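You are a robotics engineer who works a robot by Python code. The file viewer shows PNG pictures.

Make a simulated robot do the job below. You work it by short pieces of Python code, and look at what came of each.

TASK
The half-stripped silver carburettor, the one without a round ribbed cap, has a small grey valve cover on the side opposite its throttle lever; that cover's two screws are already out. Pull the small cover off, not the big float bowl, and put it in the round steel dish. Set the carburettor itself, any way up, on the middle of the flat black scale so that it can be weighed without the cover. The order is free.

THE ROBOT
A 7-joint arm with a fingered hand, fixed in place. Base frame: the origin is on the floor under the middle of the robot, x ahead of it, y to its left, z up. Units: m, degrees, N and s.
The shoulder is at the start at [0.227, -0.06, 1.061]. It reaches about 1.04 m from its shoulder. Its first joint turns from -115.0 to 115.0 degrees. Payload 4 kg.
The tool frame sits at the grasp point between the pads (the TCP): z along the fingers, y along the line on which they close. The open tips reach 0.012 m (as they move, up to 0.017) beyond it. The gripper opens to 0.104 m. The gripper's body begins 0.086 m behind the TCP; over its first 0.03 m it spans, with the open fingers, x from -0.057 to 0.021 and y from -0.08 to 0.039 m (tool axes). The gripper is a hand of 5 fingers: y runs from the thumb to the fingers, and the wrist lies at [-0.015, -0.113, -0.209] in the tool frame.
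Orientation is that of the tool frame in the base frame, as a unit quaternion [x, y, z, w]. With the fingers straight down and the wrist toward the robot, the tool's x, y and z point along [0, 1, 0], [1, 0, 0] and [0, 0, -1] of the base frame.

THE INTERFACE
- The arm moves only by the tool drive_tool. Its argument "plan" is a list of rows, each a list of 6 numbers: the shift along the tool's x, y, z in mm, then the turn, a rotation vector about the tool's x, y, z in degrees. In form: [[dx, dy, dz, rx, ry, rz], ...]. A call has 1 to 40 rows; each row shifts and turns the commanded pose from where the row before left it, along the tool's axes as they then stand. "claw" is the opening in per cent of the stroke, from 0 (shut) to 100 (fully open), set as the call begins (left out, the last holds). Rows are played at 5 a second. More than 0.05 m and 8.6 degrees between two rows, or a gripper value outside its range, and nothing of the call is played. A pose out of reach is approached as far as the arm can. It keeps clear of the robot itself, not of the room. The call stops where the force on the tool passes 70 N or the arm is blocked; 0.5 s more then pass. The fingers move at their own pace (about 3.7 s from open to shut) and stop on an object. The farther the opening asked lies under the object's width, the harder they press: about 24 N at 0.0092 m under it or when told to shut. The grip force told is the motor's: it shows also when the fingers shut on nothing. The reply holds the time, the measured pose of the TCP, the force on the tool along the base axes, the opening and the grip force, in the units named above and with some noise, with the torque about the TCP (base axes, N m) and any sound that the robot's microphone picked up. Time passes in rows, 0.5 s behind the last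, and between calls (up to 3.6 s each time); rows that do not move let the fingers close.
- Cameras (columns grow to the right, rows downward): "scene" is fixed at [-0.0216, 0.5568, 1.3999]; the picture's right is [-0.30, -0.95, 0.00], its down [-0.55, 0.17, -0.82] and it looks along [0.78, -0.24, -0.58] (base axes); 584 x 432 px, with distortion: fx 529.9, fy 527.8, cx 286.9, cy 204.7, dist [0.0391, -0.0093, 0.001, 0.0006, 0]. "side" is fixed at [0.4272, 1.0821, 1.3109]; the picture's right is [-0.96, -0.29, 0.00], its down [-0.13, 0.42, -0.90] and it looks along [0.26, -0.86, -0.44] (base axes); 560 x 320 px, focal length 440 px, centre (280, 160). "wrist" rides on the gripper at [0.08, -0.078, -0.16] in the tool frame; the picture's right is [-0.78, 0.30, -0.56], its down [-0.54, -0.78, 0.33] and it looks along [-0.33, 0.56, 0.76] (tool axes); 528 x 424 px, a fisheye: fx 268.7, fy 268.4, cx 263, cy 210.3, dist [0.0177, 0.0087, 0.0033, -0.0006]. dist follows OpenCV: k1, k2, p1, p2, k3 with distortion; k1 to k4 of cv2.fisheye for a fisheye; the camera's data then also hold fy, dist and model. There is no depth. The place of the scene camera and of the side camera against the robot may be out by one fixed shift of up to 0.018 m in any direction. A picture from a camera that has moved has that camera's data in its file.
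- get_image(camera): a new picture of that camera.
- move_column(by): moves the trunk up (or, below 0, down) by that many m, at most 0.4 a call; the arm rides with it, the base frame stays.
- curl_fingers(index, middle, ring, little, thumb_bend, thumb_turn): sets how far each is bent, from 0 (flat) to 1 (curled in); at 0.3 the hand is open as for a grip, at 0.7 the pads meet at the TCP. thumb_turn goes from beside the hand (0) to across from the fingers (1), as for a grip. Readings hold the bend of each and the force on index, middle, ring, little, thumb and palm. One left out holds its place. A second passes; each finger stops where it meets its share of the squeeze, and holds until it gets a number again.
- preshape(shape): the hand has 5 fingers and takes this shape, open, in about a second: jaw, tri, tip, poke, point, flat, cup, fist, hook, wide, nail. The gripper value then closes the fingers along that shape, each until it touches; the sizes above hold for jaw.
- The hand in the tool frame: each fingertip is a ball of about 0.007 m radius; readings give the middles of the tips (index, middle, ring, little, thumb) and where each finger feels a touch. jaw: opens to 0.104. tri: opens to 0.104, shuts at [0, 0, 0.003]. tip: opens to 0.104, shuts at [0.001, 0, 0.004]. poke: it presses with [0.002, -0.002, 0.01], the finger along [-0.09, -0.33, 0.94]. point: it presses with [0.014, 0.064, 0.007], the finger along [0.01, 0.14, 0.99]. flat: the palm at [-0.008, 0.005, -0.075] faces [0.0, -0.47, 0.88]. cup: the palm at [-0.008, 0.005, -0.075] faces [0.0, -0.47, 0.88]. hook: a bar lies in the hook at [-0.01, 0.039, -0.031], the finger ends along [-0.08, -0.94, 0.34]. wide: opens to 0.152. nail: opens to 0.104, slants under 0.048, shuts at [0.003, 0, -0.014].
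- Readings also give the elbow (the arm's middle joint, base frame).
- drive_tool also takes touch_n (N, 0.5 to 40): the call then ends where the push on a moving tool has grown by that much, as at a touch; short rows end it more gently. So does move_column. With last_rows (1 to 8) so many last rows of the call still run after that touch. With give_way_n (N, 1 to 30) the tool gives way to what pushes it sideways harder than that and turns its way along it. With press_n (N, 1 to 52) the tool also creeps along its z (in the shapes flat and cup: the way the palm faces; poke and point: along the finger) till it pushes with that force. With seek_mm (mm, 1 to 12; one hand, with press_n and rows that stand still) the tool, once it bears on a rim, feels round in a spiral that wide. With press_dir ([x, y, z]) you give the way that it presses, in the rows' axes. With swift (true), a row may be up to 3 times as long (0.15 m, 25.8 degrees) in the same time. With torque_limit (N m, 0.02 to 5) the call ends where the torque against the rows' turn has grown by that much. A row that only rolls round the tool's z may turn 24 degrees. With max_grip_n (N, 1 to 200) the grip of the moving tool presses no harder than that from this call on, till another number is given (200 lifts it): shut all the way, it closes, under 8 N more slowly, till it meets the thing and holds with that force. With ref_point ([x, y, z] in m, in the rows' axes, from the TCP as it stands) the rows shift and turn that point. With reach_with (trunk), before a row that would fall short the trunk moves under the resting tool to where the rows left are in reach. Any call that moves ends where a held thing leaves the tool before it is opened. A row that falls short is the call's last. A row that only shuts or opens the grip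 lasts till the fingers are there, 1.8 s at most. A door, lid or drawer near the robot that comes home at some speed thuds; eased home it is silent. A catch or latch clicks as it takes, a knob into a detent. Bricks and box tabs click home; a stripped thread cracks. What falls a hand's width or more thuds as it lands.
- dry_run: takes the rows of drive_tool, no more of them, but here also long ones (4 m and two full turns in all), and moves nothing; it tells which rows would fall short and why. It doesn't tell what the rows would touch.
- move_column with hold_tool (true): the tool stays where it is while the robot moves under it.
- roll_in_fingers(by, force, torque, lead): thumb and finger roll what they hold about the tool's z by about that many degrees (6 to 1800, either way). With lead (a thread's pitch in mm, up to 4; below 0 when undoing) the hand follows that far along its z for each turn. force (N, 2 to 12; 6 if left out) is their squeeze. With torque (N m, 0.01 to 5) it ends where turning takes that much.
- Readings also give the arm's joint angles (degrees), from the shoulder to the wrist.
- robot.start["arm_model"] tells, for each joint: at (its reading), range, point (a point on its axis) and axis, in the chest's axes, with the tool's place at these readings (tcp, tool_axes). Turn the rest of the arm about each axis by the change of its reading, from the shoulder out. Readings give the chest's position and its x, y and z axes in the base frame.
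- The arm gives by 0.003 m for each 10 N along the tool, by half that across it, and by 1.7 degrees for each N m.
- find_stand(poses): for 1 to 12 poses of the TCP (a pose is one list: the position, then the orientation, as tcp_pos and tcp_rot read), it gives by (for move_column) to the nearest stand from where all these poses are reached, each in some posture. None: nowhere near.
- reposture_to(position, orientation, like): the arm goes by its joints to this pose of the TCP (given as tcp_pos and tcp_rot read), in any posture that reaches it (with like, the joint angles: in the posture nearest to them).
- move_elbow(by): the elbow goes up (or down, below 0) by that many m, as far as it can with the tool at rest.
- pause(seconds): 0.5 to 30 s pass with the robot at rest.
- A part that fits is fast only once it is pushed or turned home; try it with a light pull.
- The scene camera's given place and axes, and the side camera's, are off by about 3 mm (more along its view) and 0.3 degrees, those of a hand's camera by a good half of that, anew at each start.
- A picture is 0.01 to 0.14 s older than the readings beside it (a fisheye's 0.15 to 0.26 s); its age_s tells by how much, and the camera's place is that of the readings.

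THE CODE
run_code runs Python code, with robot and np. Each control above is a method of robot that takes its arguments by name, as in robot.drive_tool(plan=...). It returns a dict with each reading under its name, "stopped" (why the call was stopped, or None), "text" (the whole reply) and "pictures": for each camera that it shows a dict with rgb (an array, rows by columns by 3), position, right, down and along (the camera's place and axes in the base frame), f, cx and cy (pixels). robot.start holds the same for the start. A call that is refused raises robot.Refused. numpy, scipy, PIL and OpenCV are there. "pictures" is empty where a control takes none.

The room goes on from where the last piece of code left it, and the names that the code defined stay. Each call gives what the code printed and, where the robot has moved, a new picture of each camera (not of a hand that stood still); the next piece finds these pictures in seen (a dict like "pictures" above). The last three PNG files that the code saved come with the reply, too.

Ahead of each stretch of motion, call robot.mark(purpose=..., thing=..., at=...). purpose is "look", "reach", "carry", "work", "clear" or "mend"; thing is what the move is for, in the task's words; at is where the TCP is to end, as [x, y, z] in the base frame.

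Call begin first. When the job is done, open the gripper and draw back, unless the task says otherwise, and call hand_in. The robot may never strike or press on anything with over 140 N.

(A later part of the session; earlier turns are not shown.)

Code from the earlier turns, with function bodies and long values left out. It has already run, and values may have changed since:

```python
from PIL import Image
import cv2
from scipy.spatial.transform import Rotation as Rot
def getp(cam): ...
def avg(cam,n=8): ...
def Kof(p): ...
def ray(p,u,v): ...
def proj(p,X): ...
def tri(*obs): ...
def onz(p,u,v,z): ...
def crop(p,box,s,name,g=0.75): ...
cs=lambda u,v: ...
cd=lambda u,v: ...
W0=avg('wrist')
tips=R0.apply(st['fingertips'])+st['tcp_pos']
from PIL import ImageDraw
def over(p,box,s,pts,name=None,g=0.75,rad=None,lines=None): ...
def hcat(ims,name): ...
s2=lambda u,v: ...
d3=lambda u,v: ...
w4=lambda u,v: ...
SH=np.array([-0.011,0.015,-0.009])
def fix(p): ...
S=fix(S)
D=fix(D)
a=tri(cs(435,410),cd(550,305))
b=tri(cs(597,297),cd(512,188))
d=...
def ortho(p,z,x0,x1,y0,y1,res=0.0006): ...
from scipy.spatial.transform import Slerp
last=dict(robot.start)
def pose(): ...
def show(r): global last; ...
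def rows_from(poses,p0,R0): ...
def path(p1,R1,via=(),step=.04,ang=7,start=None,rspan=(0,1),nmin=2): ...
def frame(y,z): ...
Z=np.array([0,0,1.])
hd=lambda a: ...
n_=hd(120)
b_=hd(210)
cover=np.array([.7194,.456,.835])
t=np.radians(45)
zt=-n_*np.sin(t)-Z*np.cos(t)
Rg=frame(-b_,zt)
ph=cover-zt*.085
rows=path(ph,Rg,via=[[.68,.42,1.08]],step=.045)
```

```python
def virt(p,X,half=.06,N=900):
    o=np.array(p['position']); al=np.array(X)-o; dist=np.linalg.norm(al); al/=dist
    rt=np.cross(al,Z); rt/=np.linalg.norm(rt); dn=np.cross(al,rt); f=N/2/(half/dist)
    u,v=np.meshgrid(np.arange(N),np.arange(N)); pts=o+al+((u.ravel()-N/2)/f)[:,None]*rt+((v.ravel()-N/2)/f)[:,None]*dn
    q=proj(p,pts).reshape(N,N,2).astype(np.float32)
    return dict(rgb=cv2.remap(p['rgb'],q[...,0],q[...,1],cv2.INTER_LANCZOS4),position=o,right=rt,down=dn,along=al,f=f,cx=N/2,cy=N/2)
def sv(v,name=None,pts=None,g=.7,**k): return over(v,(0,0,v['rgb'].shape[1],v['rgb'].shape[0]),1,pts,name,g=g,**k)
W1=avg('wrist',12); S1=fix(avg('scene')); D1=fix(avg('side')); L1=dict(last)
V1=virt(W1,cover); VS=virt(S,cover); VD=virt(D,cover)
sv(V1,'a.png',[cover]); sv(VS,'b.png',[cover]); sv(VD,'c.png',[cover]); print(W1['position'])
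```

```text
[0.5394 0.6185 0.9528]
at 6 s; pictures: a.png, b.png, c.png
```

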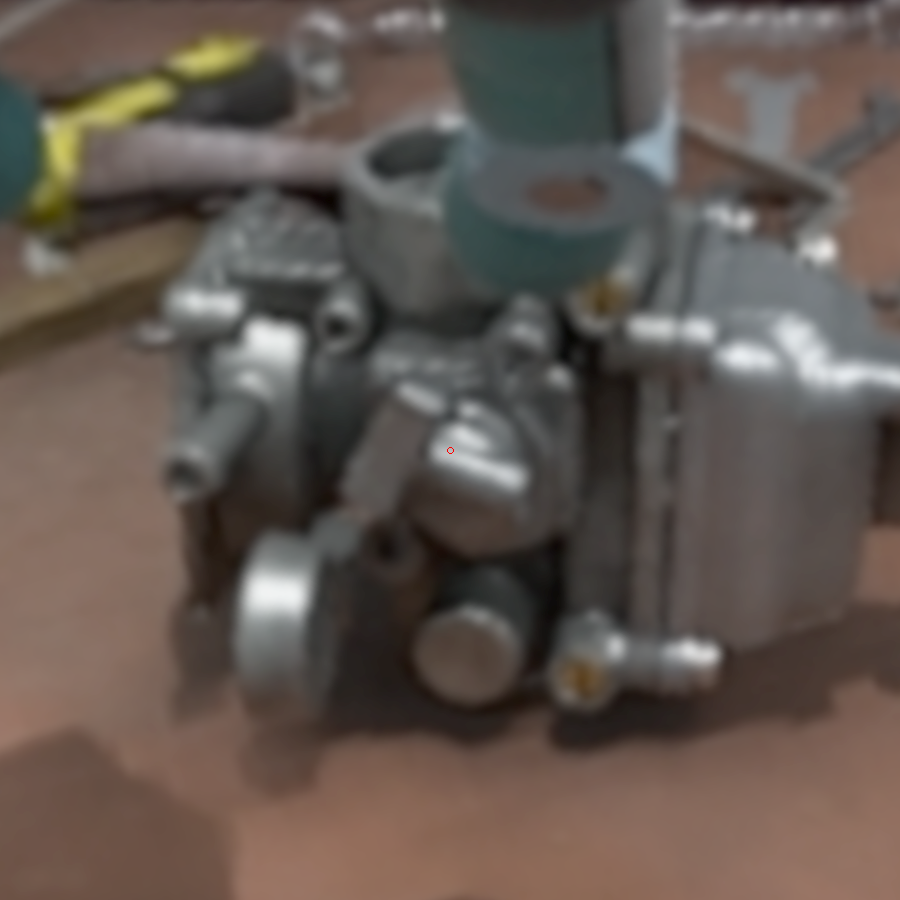

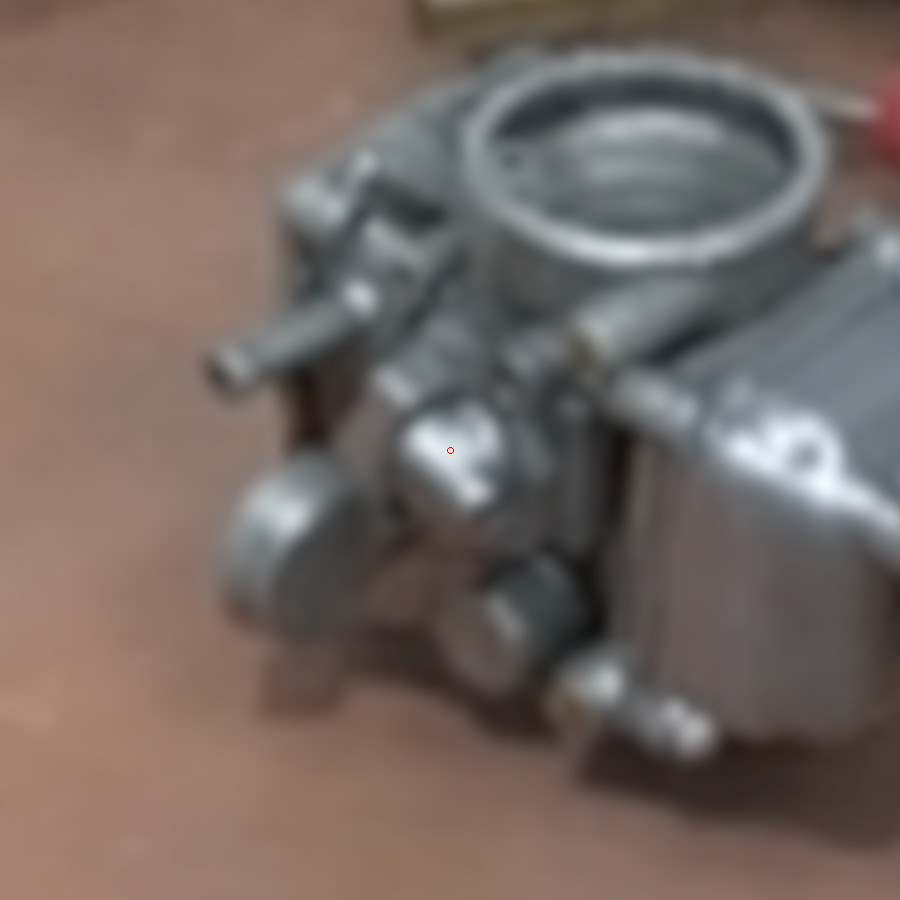

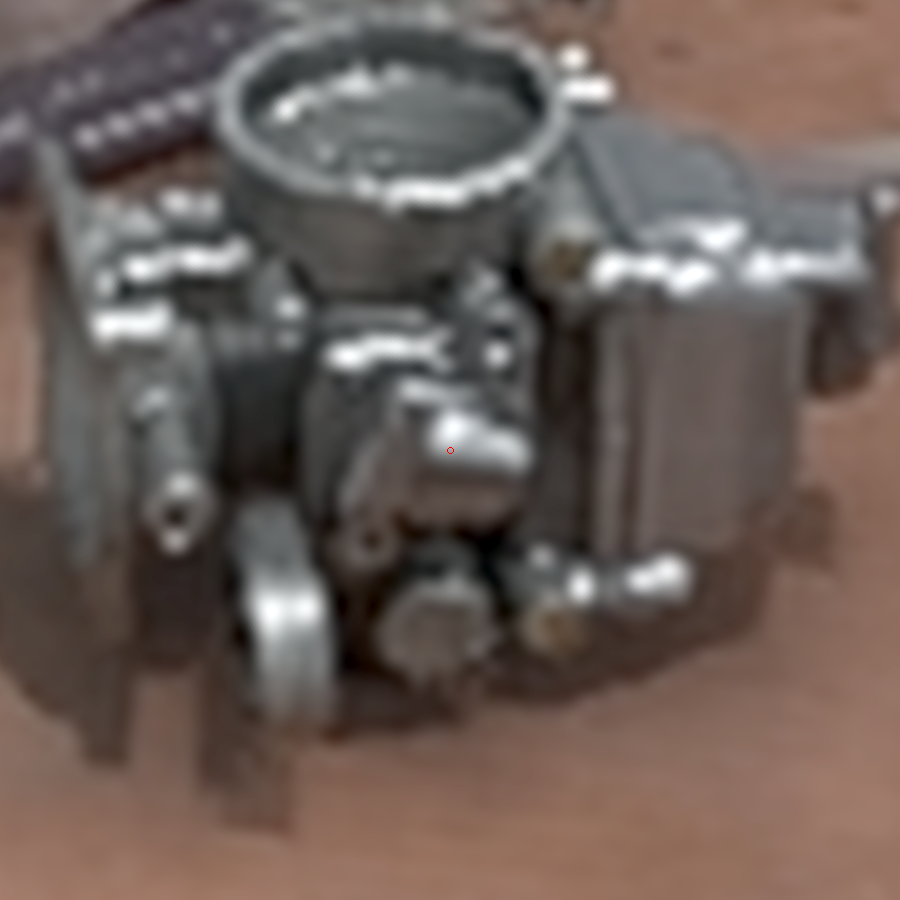

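```python
def tipsof(r): return Rot.from_quat(r['tcp_rot']).apply(r['fingertips'])+r['tcp_pos']
T1=tipsof(L1)
hcat([sv(virt(S1,T1[4],.05,600),None,T1,rad=.007),sv(virt(D1,T1[4],.09,600),None,T1,rad=.007),sv(virt(W1,(T1[4]+T1[0])/2,.05,600),None,T1,rad=.007)],'a.png')
F={'nipple':((182,473),(228,372),(178,512)),'btop':((602,300),(585,353),(565,260)),'bbot':((583,680),(570,708),(553,625)),'knob':((467,655),(482,640),(433,632)),'ear':((387,548),None,(371,541)),'boxtop':((420,398),(395,385),(425,392)),'ridgeR':((522,485),(480,495),(522,460)),'ridgeL':((440,447),(415,437),(440,430)),'disc':((287,625),(298,548),(283,615))}
loc=lambda X:np.array([(X-cover)@b_,(X-cover)@n_,(X-cover)@Z])*1000
for k,v in F.items():
    X,e=tri(*[(c,*q) for c,q in zip((V1,VS,VD),v) if q]); print(k,X,loc(X).round(1),e)
crop(S1,(0,0,584,432),2,'b.png')
```

```text
nipple [0.7464 0.4817 0.8314] [-36.2   8.7  -3.6] [0.0014, 0.0008, 0.0013]
btop [0.7099 0.4389 0.856 ] [ 16.8 -10.   21. ] [0.0014, 0.0007, 0.0016]
bbot [0.7099 0.4403 0.7977] [ 16.1  -8.8 -37.3] [0.0013, 0.001, 0.0018]
knob [0.7237 0.4503 0.7994] [ -0.9  -7.1 -35.6] [0.0012, 0.0007, 0.0013]
ear [0.7307 0.4573 0.8169] [-10.5  -4.5 -18.1] [0.0008, 0.0008]
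boxtop [0.7193 0.4626 0.8463] [-3.2  5.8 11.3] [0.0018, 0.0008, 0.0016]
ridgeR [0.7097 0.453  0.8336] [ 9.9  2.3 -1.4] [0.0013, 0.0007, 0.0008]
ridgeL [0.7181 0.4601 0.8388] [-0.9  4.2  3.8] [0.0017, 0.0008, 0.0019]
disc [0.7346 0.4737 0.8108] [-22.    7.7 -24.2] [0.0023, 0.0015, 0.0035]
at 6 s; pictures: a.png, b.png
```

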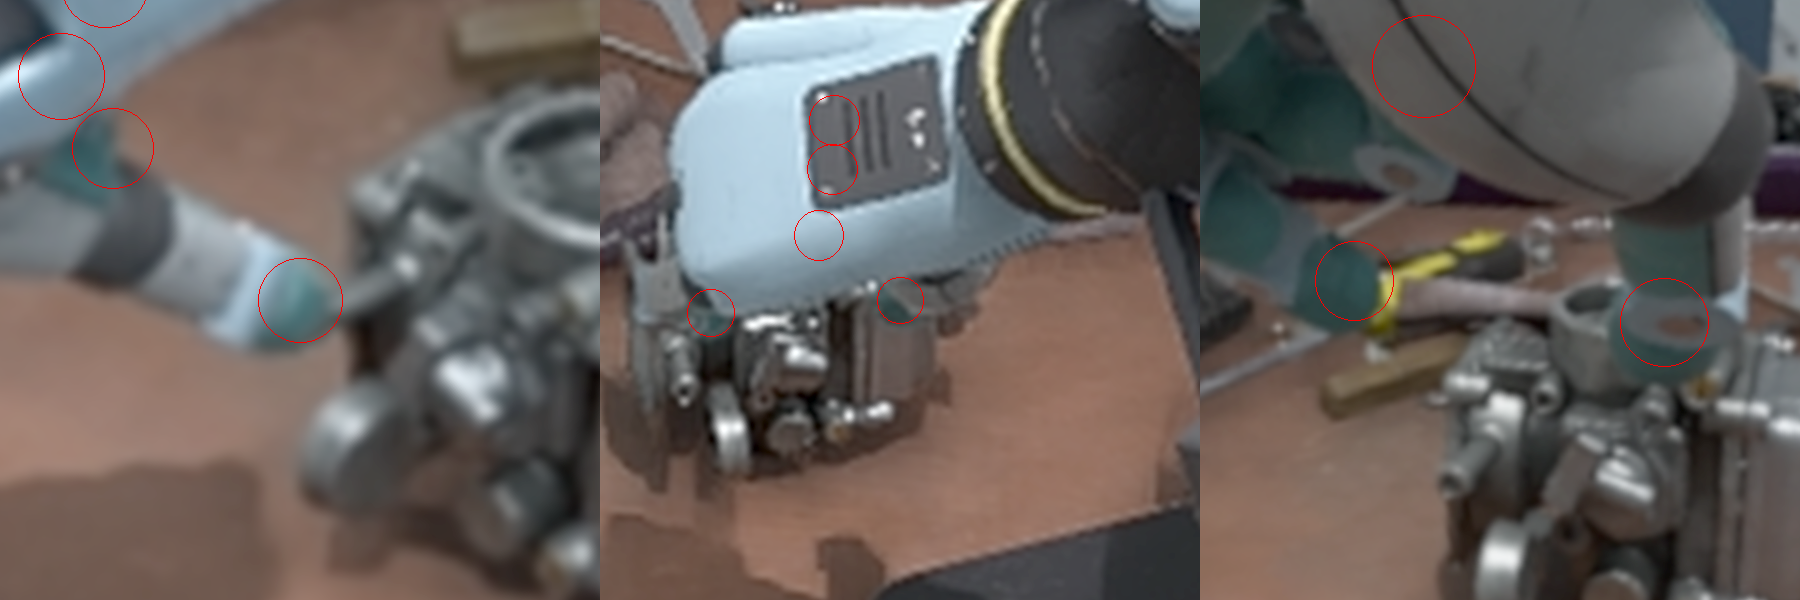

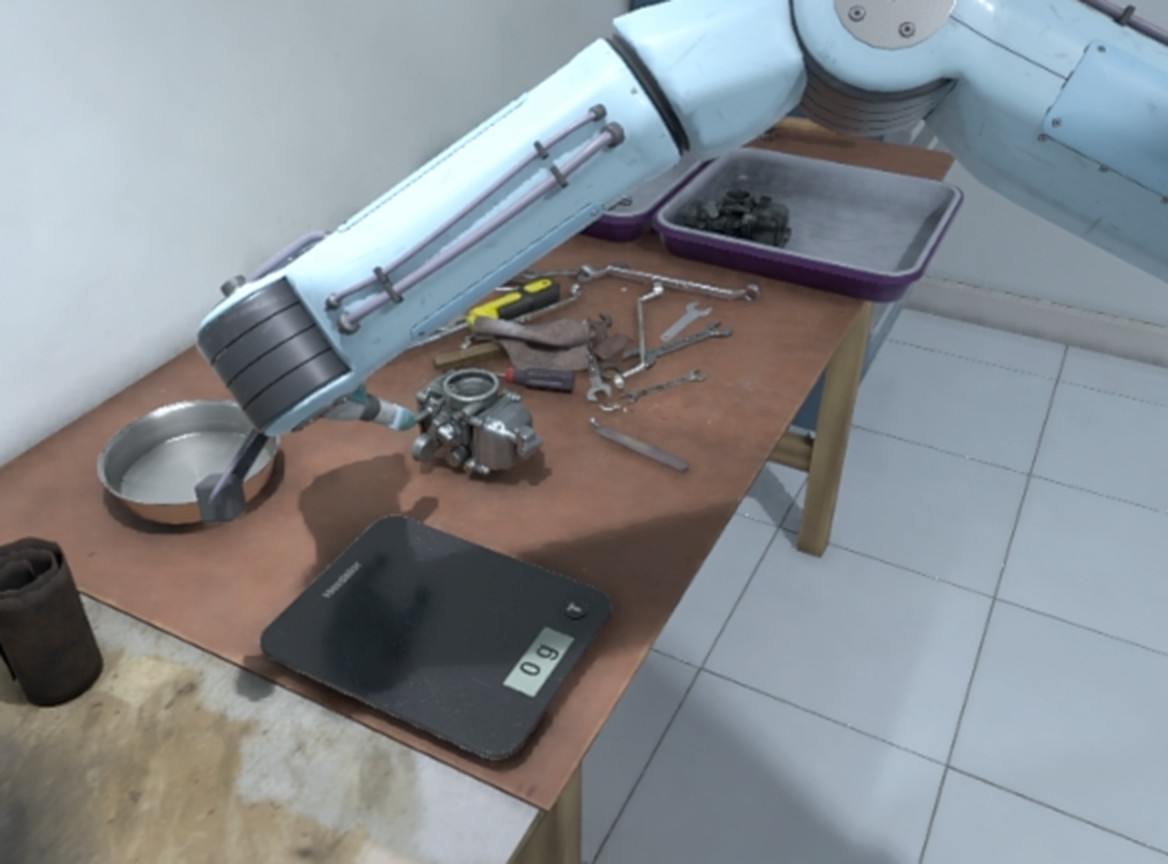

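```python
from scipy.ndimage import gaussian_filter
def avgf(cam,n=30):
    ps=[getp(cam) for _ in range(n)]
    p=dict(ps[-1]); p['rgbf']=np.mean([q['rgb'].astype(float) for q in ps],0); p['rgb']=p['rgbf'].round().astype(np.uint8)
    for k in('position','right','down','along'): p[k]=np.mean([q[k] for q in ps],0)
    return p
def sharp(p,s=.7,it=25):
    a=p['rgbf']+1;e=a.copy();G=lambda x:gaussian_filter(x,(s,s,0))
    for _ in range(it): e=e*G(a/G(e))
    q=dict(p);q['rgb']=np.clip((e-1)*1.35,0,255).astype(np.uint8);return q
W1=avgf('wrist');D1=fix(avgf('side'));S1=fix(avgf('scene'))
A1=virt(sharp(W1,.65,20),cover,.03,900);AD=virt(sharp(D1,.4,3),cover,.03,900);AS=virt(sharp(S1,.7,20),cover,.03,900)
sv(A1,'a.png');sv(AD,'b.png');sv(AS,'c.png')
```

```text
at 6 s; pictures: a.png, b.png, c.png
```

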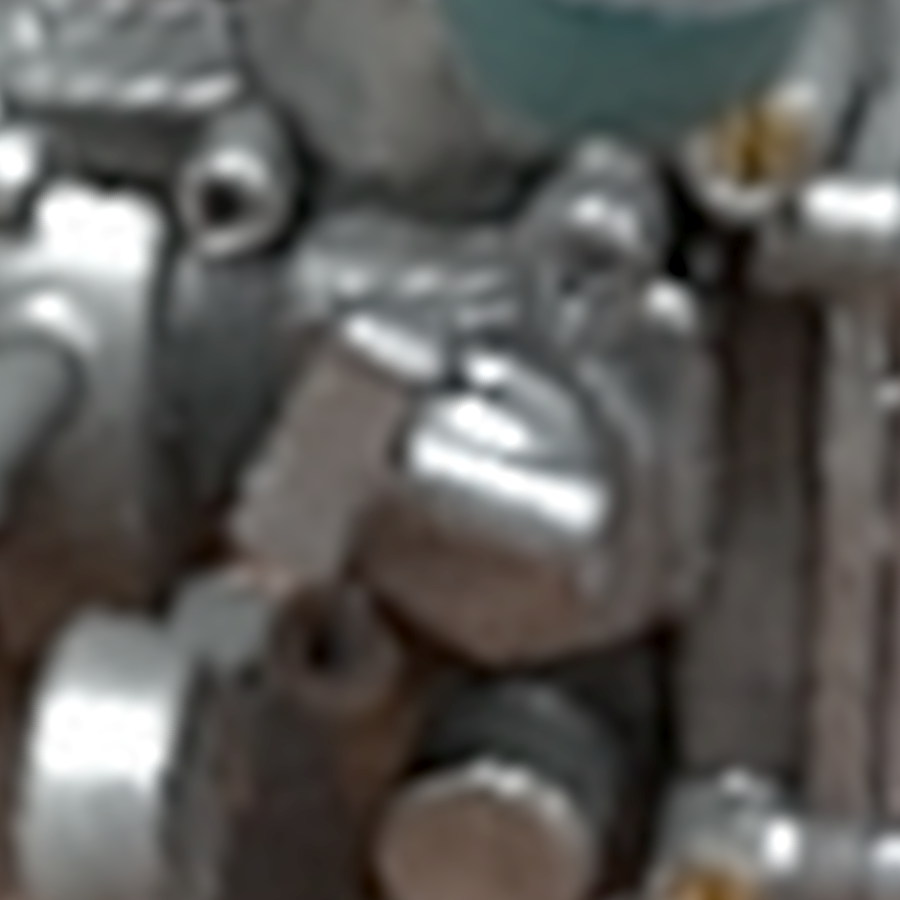

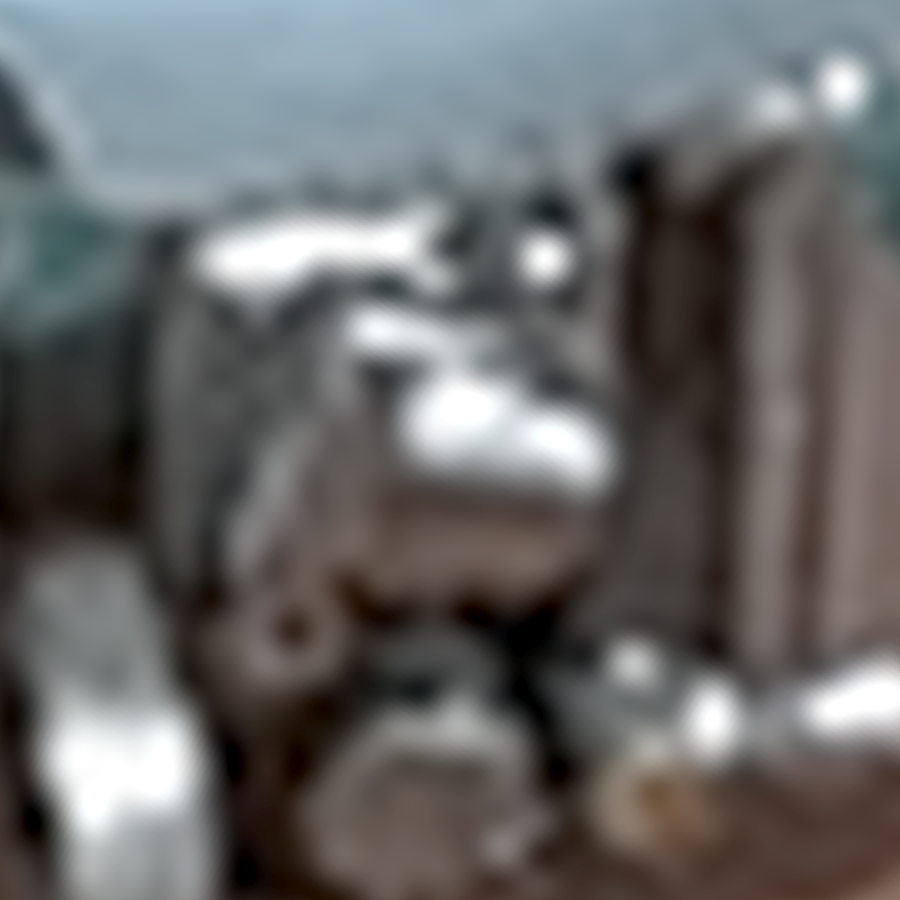

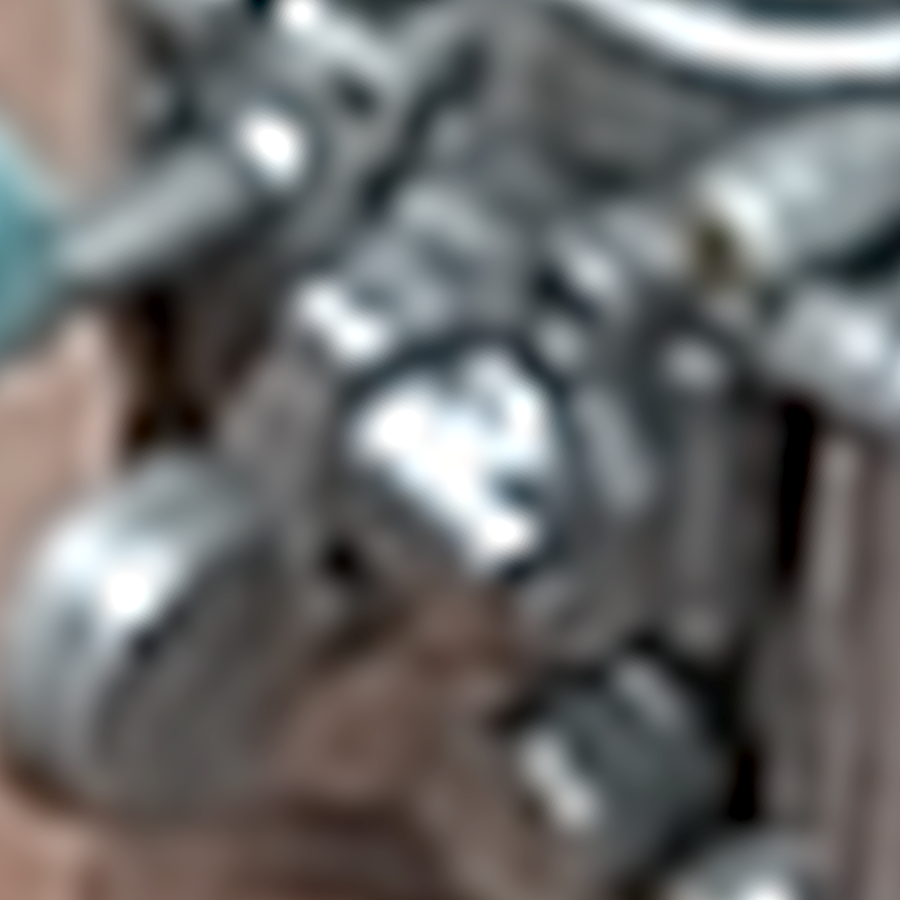

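```python
from scipy.optimize import least_squares
G={k:F[k] for k in('nipple','btop','bbot','knob')}
def shifted(p,d): q=dict(p);q['position']=np.array(p['position'])+d;return q
def res(x):
    cams=(V1,shifted(VS,x[:3]),shifted(VD,x[3:6]));o=[]
    for k,v in G.items():
        X,_=tri(*[(c,*q) for c,q in zip(cams,v)])
        for c,q in zip(cams,v):
            a,d=ray(c,*q);o+=list(np.cross(X-a,d)/.0004)
    return np.r_[o,x/.004]
xs=least_squares(res,np.zeros(6),x_scale=.001).x;print(xs)
AS2=shifted(AS,xs[:3]);AD2=shifted(AD,xs[3:]);VS2=shifted(VS,xs[:3]);VD2=shifted(VD,xs[3:])
for k,v in F.items():
    X,e=tri(*[(c,*q) for c,q in zip((V1,VS2,VD2),v) if q]); print(k,loc(X).round(1),e)
F2={'earL':((322,648),(345,570),(290,628)),'earU':((578,280),(560,290),(548,225)),'boxhl':((392,345),(338,320),(385,330)),'ridgeR':((585,510),(500,535),(575,455)),'ridgeL':((430,455),(385,430),(440,425)),'bodycorner':((668,300),(695,362),(545,258)),'boxLL':((235,530),(215,440),(255,575))}
for k,v in F2.items():
    X,e=tri(*[(c,*q) for c,q in zip((A1,AS2,AD2),v) if q]); print(k,loc(X).round(1),e)
X,e=tri((A1,578,280),(AS2,560,290),(AD2,455,235));print('earU2',loc(X).round(1),e)
```

```text
[-0.0003 -0.0025 -0.001  -0.0014  0.0007 -0.0014]
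nipple [-36.    6.9  -5.4] [0.0003, 0.0003, 0.0002]
btop [ 17.3 -12.   19.2] [0.0002, 0.0, 0.0002]
bbot [ 16.4 -11.1 -39.7] [0.0002, 0.0004, 0.0004]
knob [ -0.6  -9.3 -37.9] [0.0003, 0.0001, 0.0004]
ear [ -9.6  -1.3 -17.2] [0.0, 0.0]
boxtop [-2.8  3.9  9.5] [0.0005, 0.0004, 0.0002]
ridgeR [10.2  0.2 -3.4] [0.0002, 0.0008, 0.0008]
ridgeL [-0.6  2.2  1.9] [0.0005, 0.0001, 0.0005]
disc [-21.8   5.7 -26.4] [0.0013, 0.0008, 0.0021]
earL [ -9.8  -1.9 -17.5] [0.0002, 0.0, 0.0002]
earU [ 7.3 -6.3 11.7] [0.001, 0.0014, 0.0008]
boxhl [-3.4  3.2  9.2] [0.0006, 0.0003, 0.0005]
ridgeR [ 9.3  0.  -2.9] [0.0001, 0.0003, 0.0001]
ridgeL [-0.2  2.3  1.2] [0.0006, 0.0004, 0.0004]
bodycorner [  9.4 -16.6   3.9] [0.0016, 0.0002, 0.0017]
boxLL [-12.9   7.1  -5.2] [0.0005, 0.0008, 0.0014]
earU2 [  3.4 -10.8   8.4] [0.0021, 0.001, 0.0013]
at 6 s; pictures: none, as the robot has not moved
```

```python
def Lp(b,n,z): return cover+(b*b_+n*n_+z*Z)/1000
ro=np.radians(28); e_=np.cos(ro)*b_-np.sin(ro)*Z; u_=np.sin(ro)*b_+np.cos(ro)*Z
t=np.radians(42); zt=-n_*np.sin(t)-u_*np.cos(t); Rg=frame(-e_,zt)
mid=np.array([0,-.0007,.0036])
pg=Lp(-1,1,-2)-Rg.apply(mid); pp=pg+.022*n_+.012*u_
for p in(pp,pg): print(p,'cam',p+Rg.apply([.08,-.078,-.16]),'wrist',p+Rg.apply([-.015,-.113,-.209]))
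rows=path(pp,Rg,step=.02,ang=6)
r=robot.dry_run(plan=rows+path(pg,Rg,start=(pp,Rg)));print(r['text'])
if 'every row is in reach' in r['text']:
    robot.mark(purpose='reach',thing='small grey valve cover',at=[float(x) for x in pg])
    show(robot.drive_tool(plan=rows))
    W2=avgf('wrist');L2=dict(last)
    V2=virt(sharp(W2,.65,20),cover);A2=virt(sharp(W2,.65,20),cover,.03,900)
    sv(V2,'a.png',tipsof(L2)[[0,4]],rad=.0073);sv(A2,'b.png')
```

```text
[0.7021 0.4754 0.8463] cam [0.5327 0.5698 0.8674] wrist [0.4841 0.4981 0.9392]
[0.718  0.4591 0.8357] cam [0.5485 0.5536 0.8568] wrist [0.5    0.4819 0.9286]
every row is in reach
fingertips at the last pose, as now bent (base frame): [[0.74, 0.469, 0.847], [0.685, 0.469, 0.871], [0.678, 0.457, 0.884], [0.675, 0.45, 0.895], [0.696, 0.444, 0.821]]
time_s: 7.7
tcp_pos: [0.7001, 0.4752, 0.8478]
tcp_rot: [0.528, 0.742, 0.023, 0.412]
force: [0.7, 0.3, -0.2]
ft_torque: [0.01, -0.01, -0.01]
grip_width: 0.0423
grasp_force: 0.0
shape: tip
bend: [0.54, 0.93, 0.95, 0.96, 0.55, 1.0]
finger forces: [0.0, 0.0, 0.0, 0.1, 0.1, 0.0]
fingertips: [[-0.0002, 0.0277, 0.0042], [-0.0087, -0.0024, -0.0466], [-0.0254, -0.0069, -0.055], [-0.0378, -0.0081, -0.0612], [0.0002, -0.0292, 0.0029]]
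joint angles: [-46.1, 63.5, 29.1, 90.2, -117.3, 85.6, 105.0]
elbow: [0.4855, 0.2383, 1.2204]
joints allow a turn about the tool's z of: [100.0, -180.0]
trunk travel left (down, up): [-0.596, 0.314]
chest position: [0.227, 0.0005, 1.0618]
chest axes: [[1.0, 0.0, -0.0009], [0.0, 1.0, -0.0008], [0.0009, 0.0008, 1.0]]
at 8 s; pictures: scene, wrist, side, a.png, b.png
```

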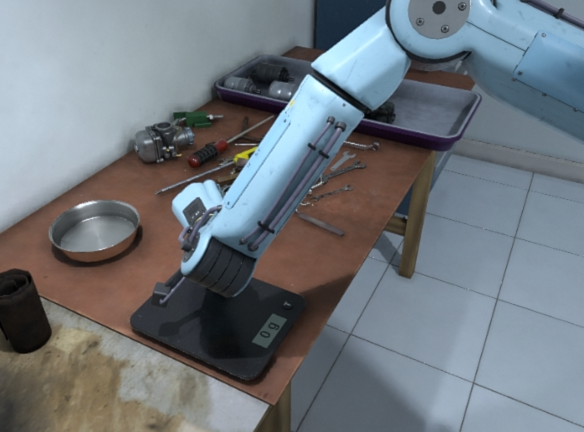

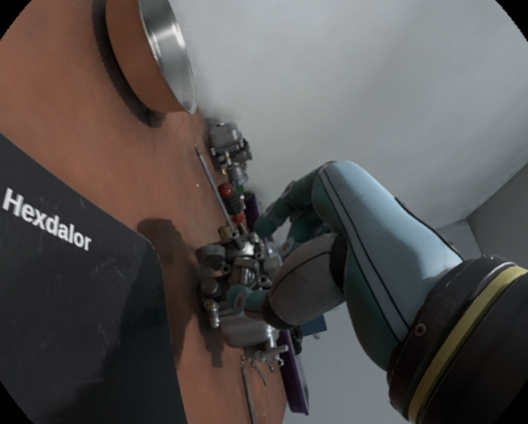

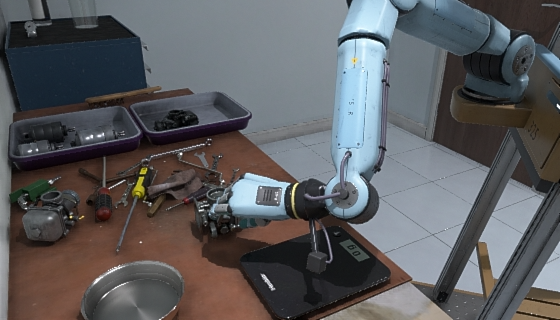

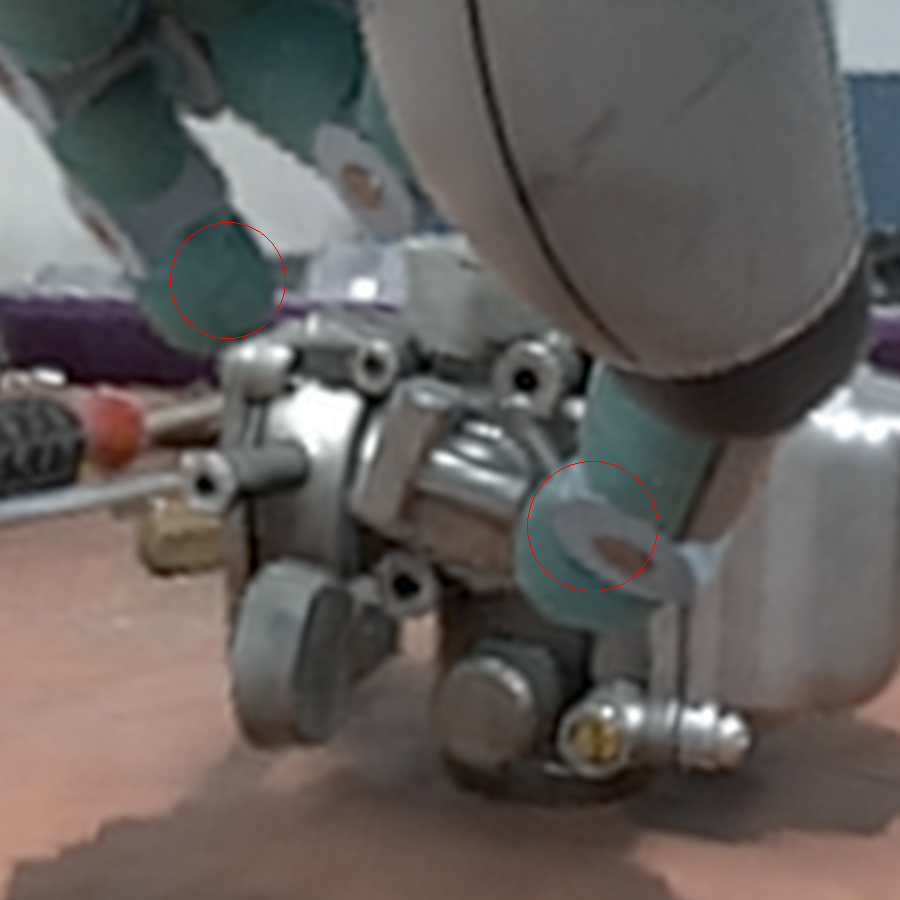

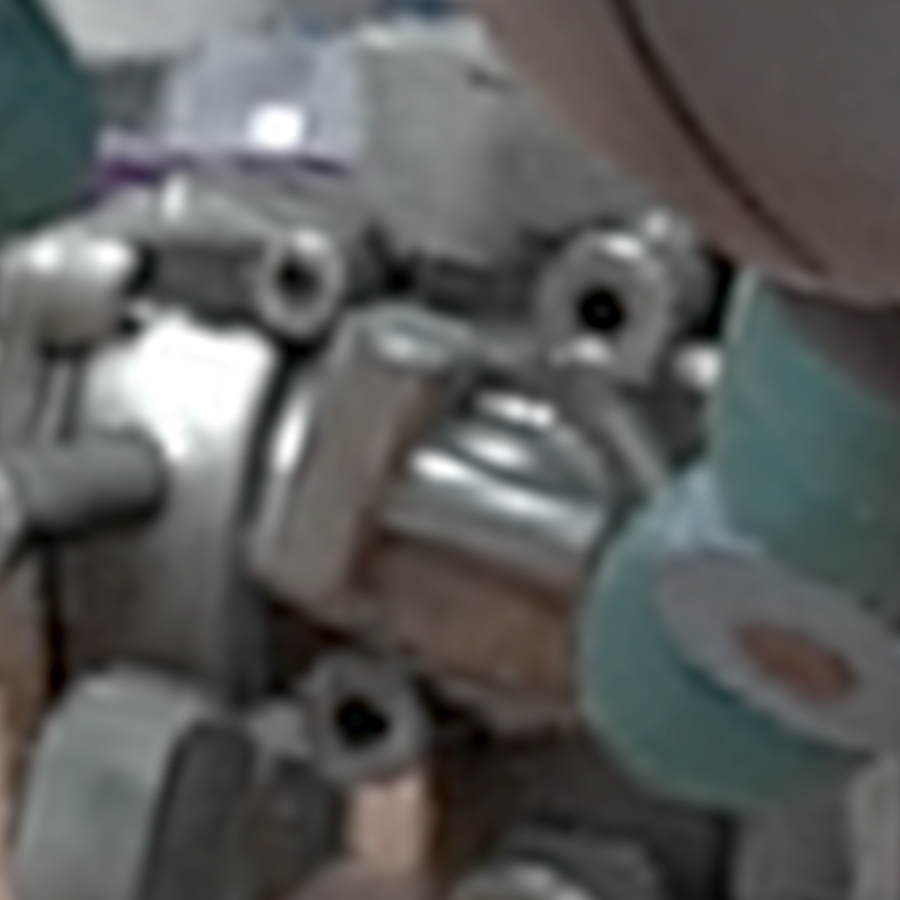

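```python
for k,a,b in(('nipple',(182,473),(205,482)),('bbot',(583,680),(597,740)),('knob',(467,655),(485,715))):
    X,e=tri((V1,*a),(V2,*b));print(k,loc(X).round(1),e)
for k,a,b in(('earL',(322,648),(360,719)),('earU',(578,280),(600,308)),('pipe',(225,200),(296,279)),('UL',(340,340),(355,335)),('LL',(235,535),(255,570)),('LR',(335,590),(330,610)),('ridgeL',(430,455),(435,465))):
    X,e=tri((A1,*a),(A2,*b));print(k,loc(X).round(1),e)
print([loc(x).round(1) for x in tipsof(L2)])
hcat([over(W0,(250,160,345,240),8,tips,rad=.0073),over(W0,(200,295,280,365),9,tips,rad=.0073)],'a.png')
over(sharp(W2,.65,15),(205,190,315,330),7,tipsof(L2)[[0,4]],'b.png',rad=.0073)
D2=fix(avgf('side',10)); sv(virt(shifted(D2,xs[3:]),cover,.07),'c.png',tipsof(L2)[[0,4]],rad=.0073)
```

```text
nipple [-37.2   4.9  -6.8] [0.0001, 0.0001]
bbot [ 15.7 -14.4 -41.8] [0.0001, 0.0001]
knob [ -2.1 -14.5 -41. ] [0.0001, 0.0001]
earL [-12.5  -9.  -21.7] [0.0001, 0.0001]
earU [  5.7 -10.6   8.8] [0.0001, 0.0001]
pipe [-21.9 -16.1   8.9] [0.0, 0.0]
UL [-7.5  0.1  7.2] [0.0002, 0.0002]
LL [-16.3  -1.6  -9.8] [0.0002, 0.0002]
LR [ -7.9   1.9 -11.1] [0.0004, 0.0004]
ridgeL [-1.9 -1.4 -1.3] [0.0, 0.0]
[array([-18.8,  23.3,  23.2]), array([28.3, 50.8, 47.5]), array([40.4, 43.9, 60.7]), array([47.5, 38.8, 71.6]), array([31.8, 24.5, -2.9])]
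at 8 s; pictures: a.png, b.png, c.png
```

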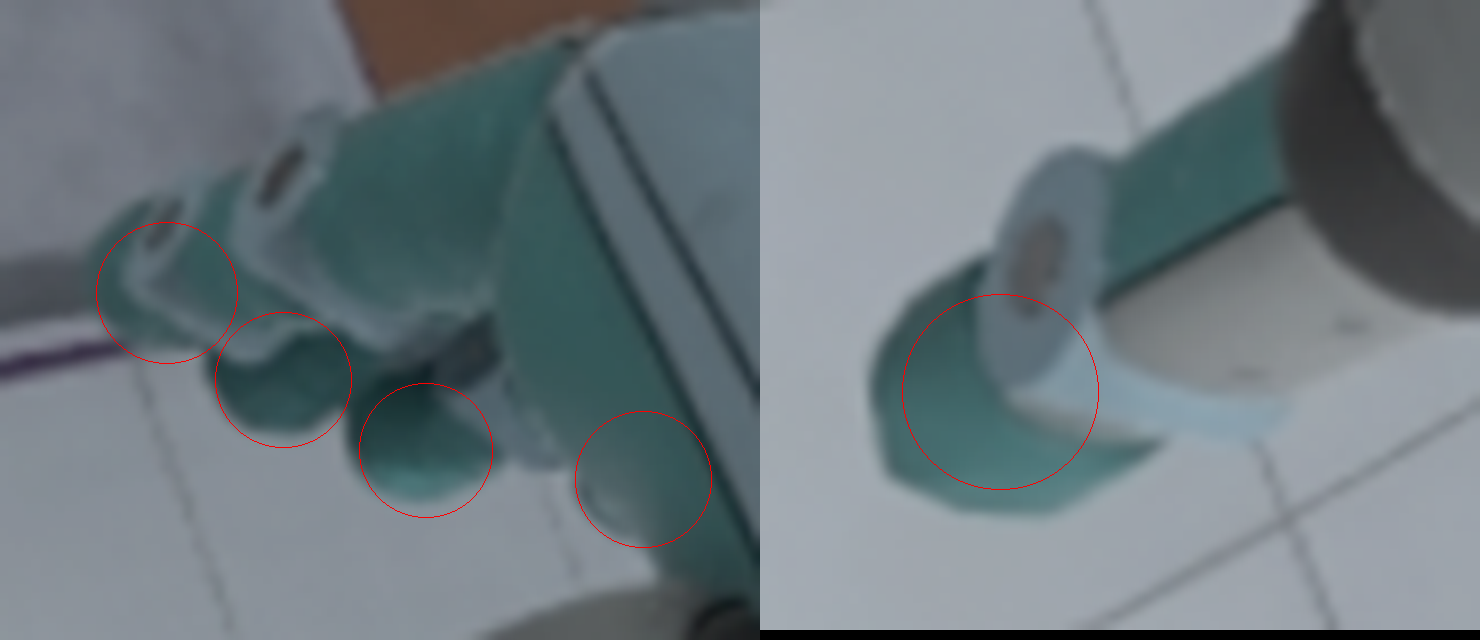

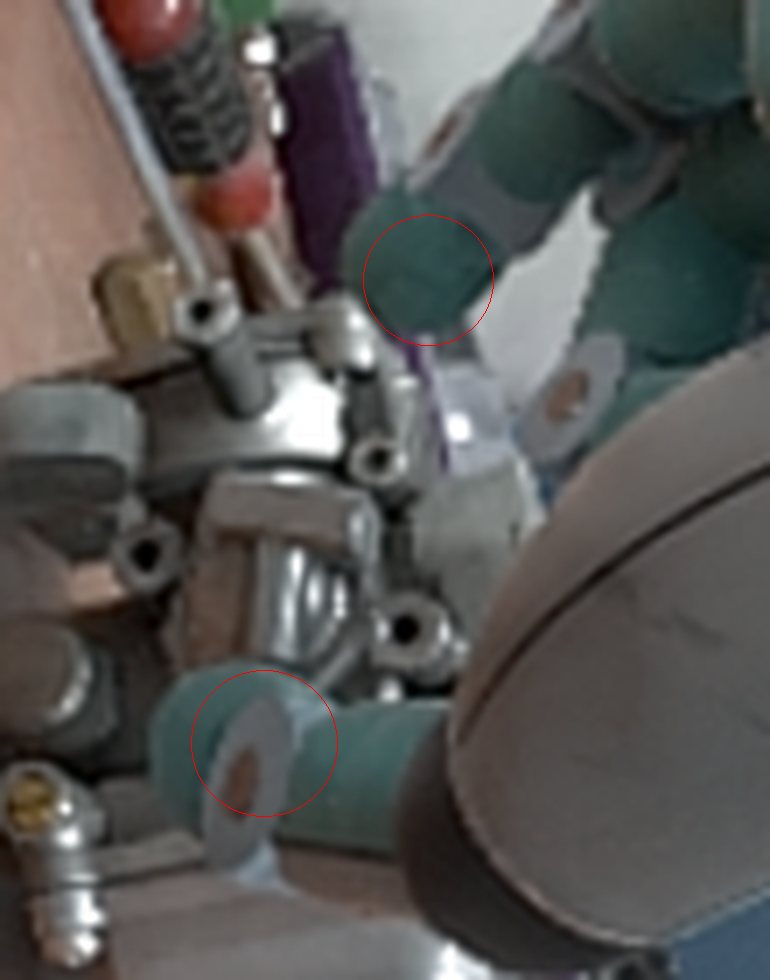

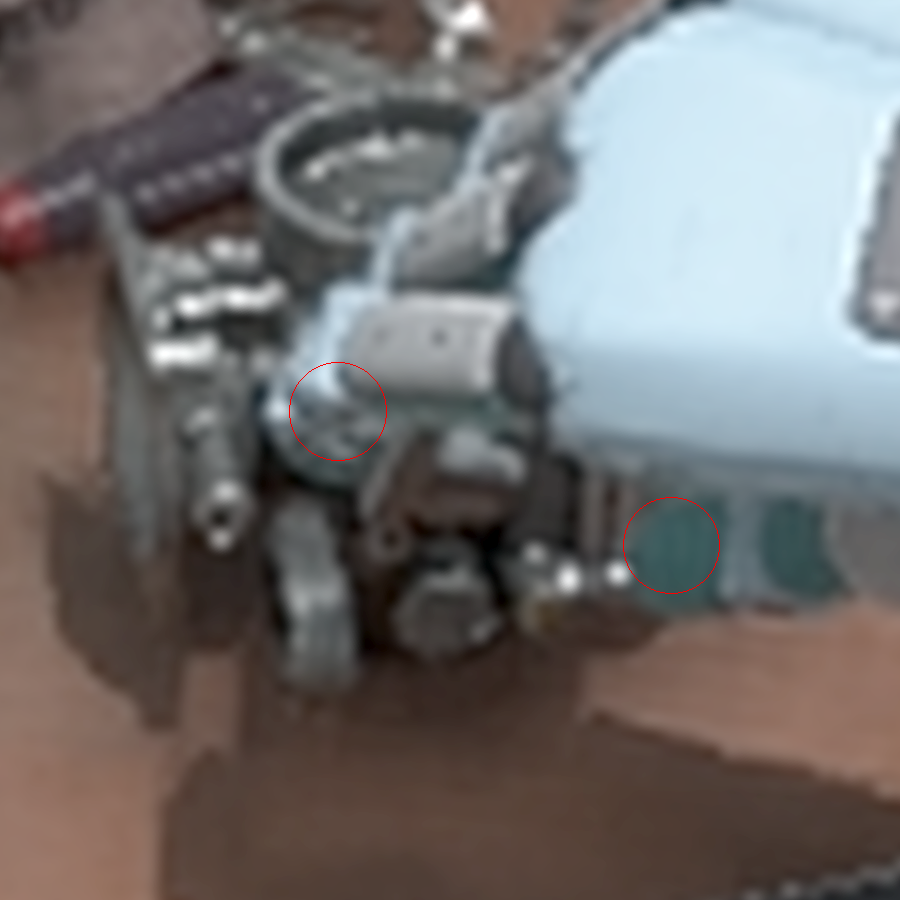

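```python
def wfix(p): q=dict(p);q['cx']=p['cx']-1.2;q['cy']=p['cy']-1.6;return q
def brief(r):
    global last
    last=r
    print({k:r[k] for k in r if k in('stopped','time_s','tcp_pos','tcp_rot','force','ft_torque','grip_width','grasp_force','finger forces') or 'mean' in k or 'touch' in k or 'sound' in k})
    ex=[l for l in r['text'].split('\n') if l.split(':')[0] not in robot.start]
    if ex: print('  ',ex)
Rc=pose()[1]
pg=Lp(-2.2,-3,-5.3)-Rc.apply(mid)
robot.mark(purpose='reach',thing='small grey valve cover',at=[float(x) for x in pg])
rows=path(pg,Rc,via=[pg+.010*n_+.002*u_],step=.006)
brief(robot.drive_tool(plan=rows,claw=33,touch_n=3))
print([loc(x).round(1) for x in tipsof(last)])
W3=wfix(avgf('wrist',20));L3=dict(last)
V3=virt(sharp(W3,.65,20),cover);sv(V3,'a.png',tipsof(L3)[[0,4]],rad=.0073)
D3=fix(avgf('side',10)); sv(virt(shifted(D3,xs[3:]),cover,.07),'c.png',tipsof(L3)[[0,4]],rad=.0073)
```

```text
{'stopped': None, 'time_s': 9.8, 'tcp_pos': [0.721, 0.4541, 0.8329], 'tcp_rot': [0.528, 0.743, 0.022, 0.411], 'force': [0.4, -0.3, 0.4], 'ft_torque': [0.01, -0.02, 0.04], 'grip_width': 0.0327, 'grasp_force': 0.0, 'finger forces': [0.1, 0.0, 0.1, 0.0, 0.0, 0.0]}
   ["joints allow a turn about the tool's z of: [110.0, -180.0]"]
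[array([-23. ,  -5.9,   7.4]), array([22.3, 22.3, 32.2]), array([32.7, 15.1, 46. ]), array([39.1, 11.1, 55.3]), array([ 20.4,  -4.9, -16.8])]
at 10 s; pictures: scene, wrist, side, a.png, c.png
```

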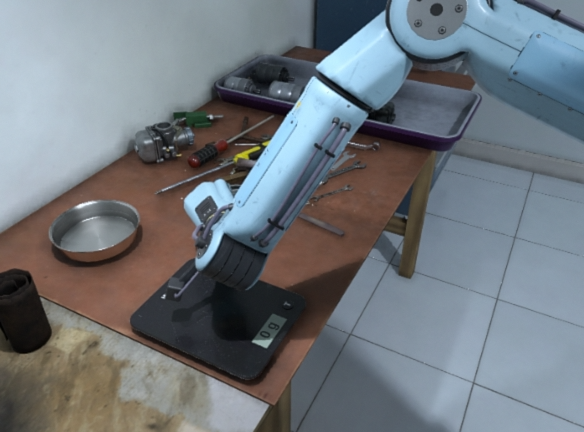

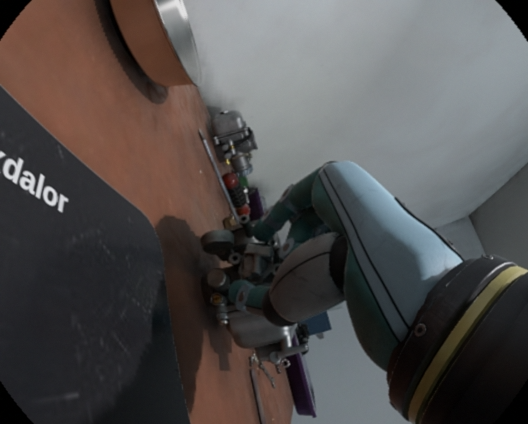

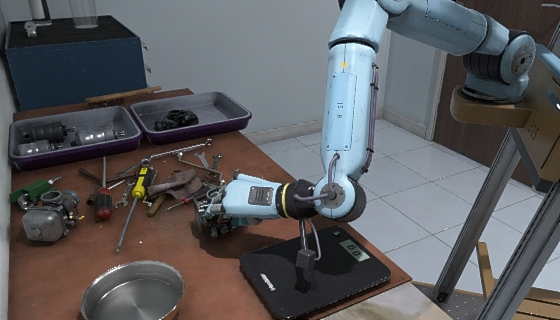

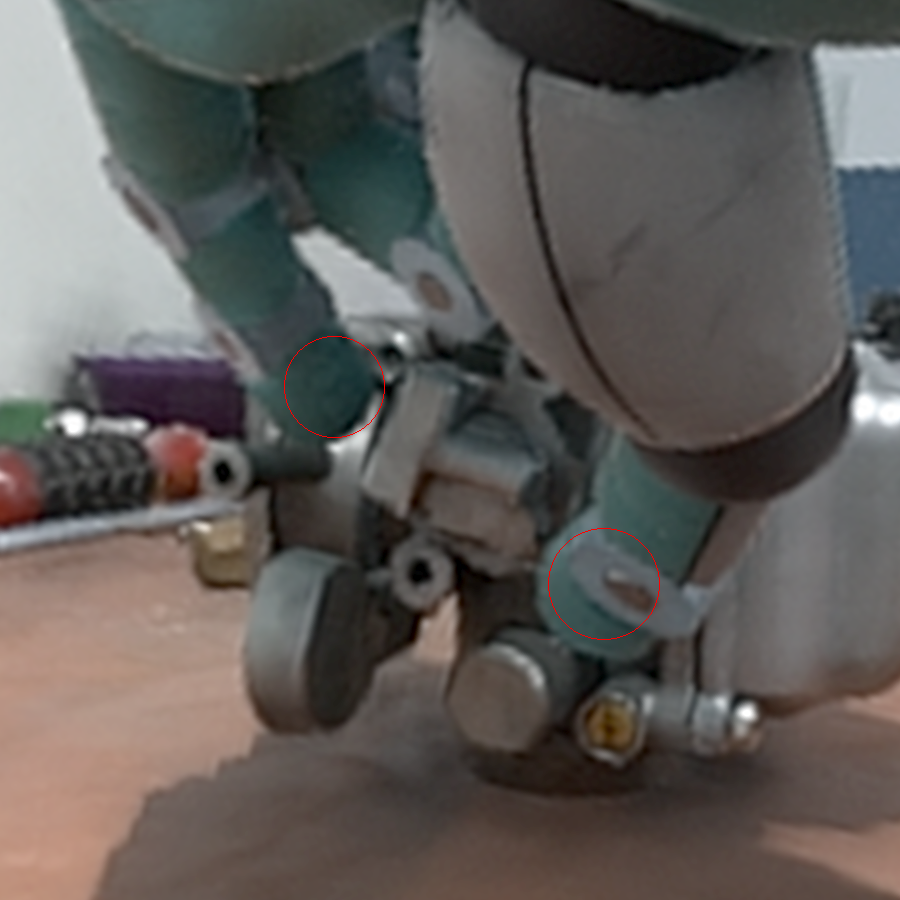

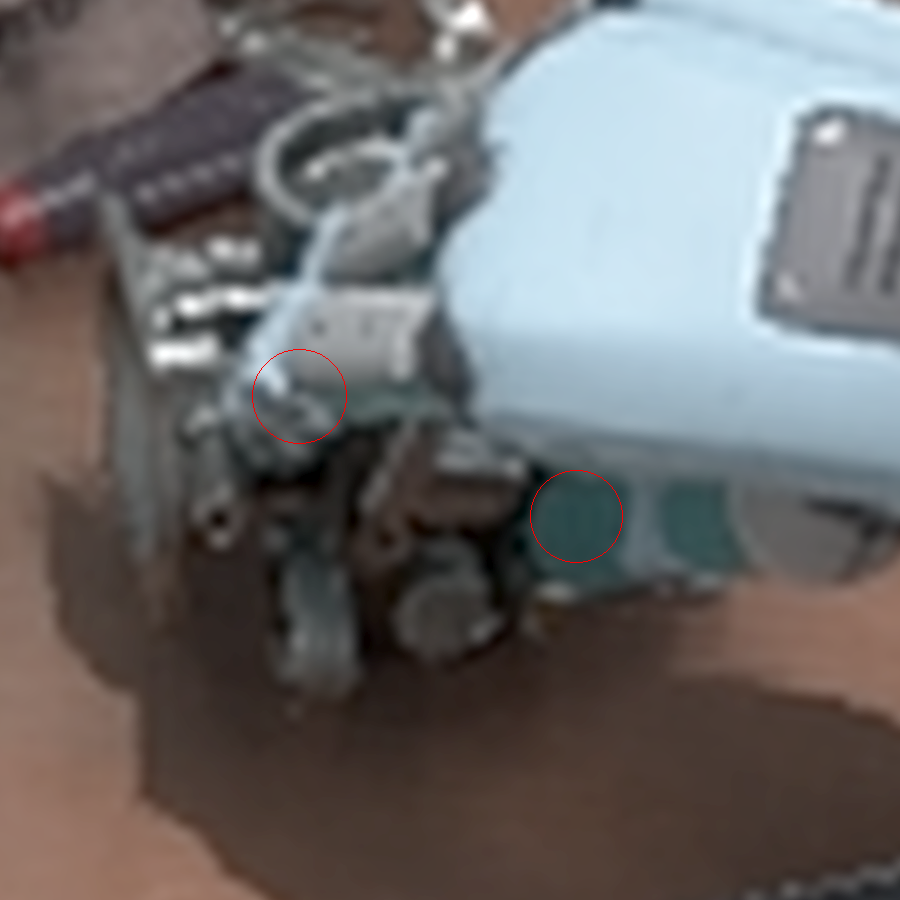

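```python
def viaw(V,W,u,v):
    o,d=ray(V,u,v); q=proj(W,o+d*.2)[0]; return (wfix(W),*q)
obs={'nipple':[viaw(V1,W1,182,473),viaw(V2,W2,205,482),(V3,224,471)],
'bbot':[viaw(V1,W1,583,680),viaw(V2,W2,597,740),(V3,609,726)],
'earL':[viaw(A1,W1,322,648),viaw(A2,W2,360,719),(V3,421,573)],
'earU':[viaw(A1,W1,578,280),viaw(A2,W2,600,308)],
'LL':[viaw(A1,W1,235,535),viaw(A2,W2,255,570),(V3,363,485)],
'LR':[viaw(A1,W1,335,590),viaw(A2,W2,330,610),(V3,404,517)],
'UL':[viaw(A1,W1,340,340),viaw(A2,W2,355,335),(V3,412,372)]}
for k,o in obs.items():
    X,e=tri(*o);print(k,loc(X).round(1),e)
A3=virt(sharp(W3,.65,20),Lp(0,-5,-5),.025,900);sv(A3,'a.png',tipsof(L3)[[0,4]],rad=.0073,g=.55)
```

```text
nipple [-36.3   3.4  -5.5] [0.0002, 0.0007, 0.0007]
bbot [ 16.8 -15.2 -40.1] [0.0001, 0.0011, 0.0009]
earL [-11.4 -10.5 -20.4] [0.0003, 0.0008, 0.0009]
earU [  6.  -13.8   9.1] [0.0, 0.0]
LL [-14.1  -0.3  -7.2] [0.0003, 0.0017, 0.0015]
LR [ -7.1   0.3 -10.1] [0.0004, 0.0008, 0.0005]
UL [-5.8  0.3  9.1] [0.0004, 0.0012, 0.0011]
at 10 s; pictures: a.png
```

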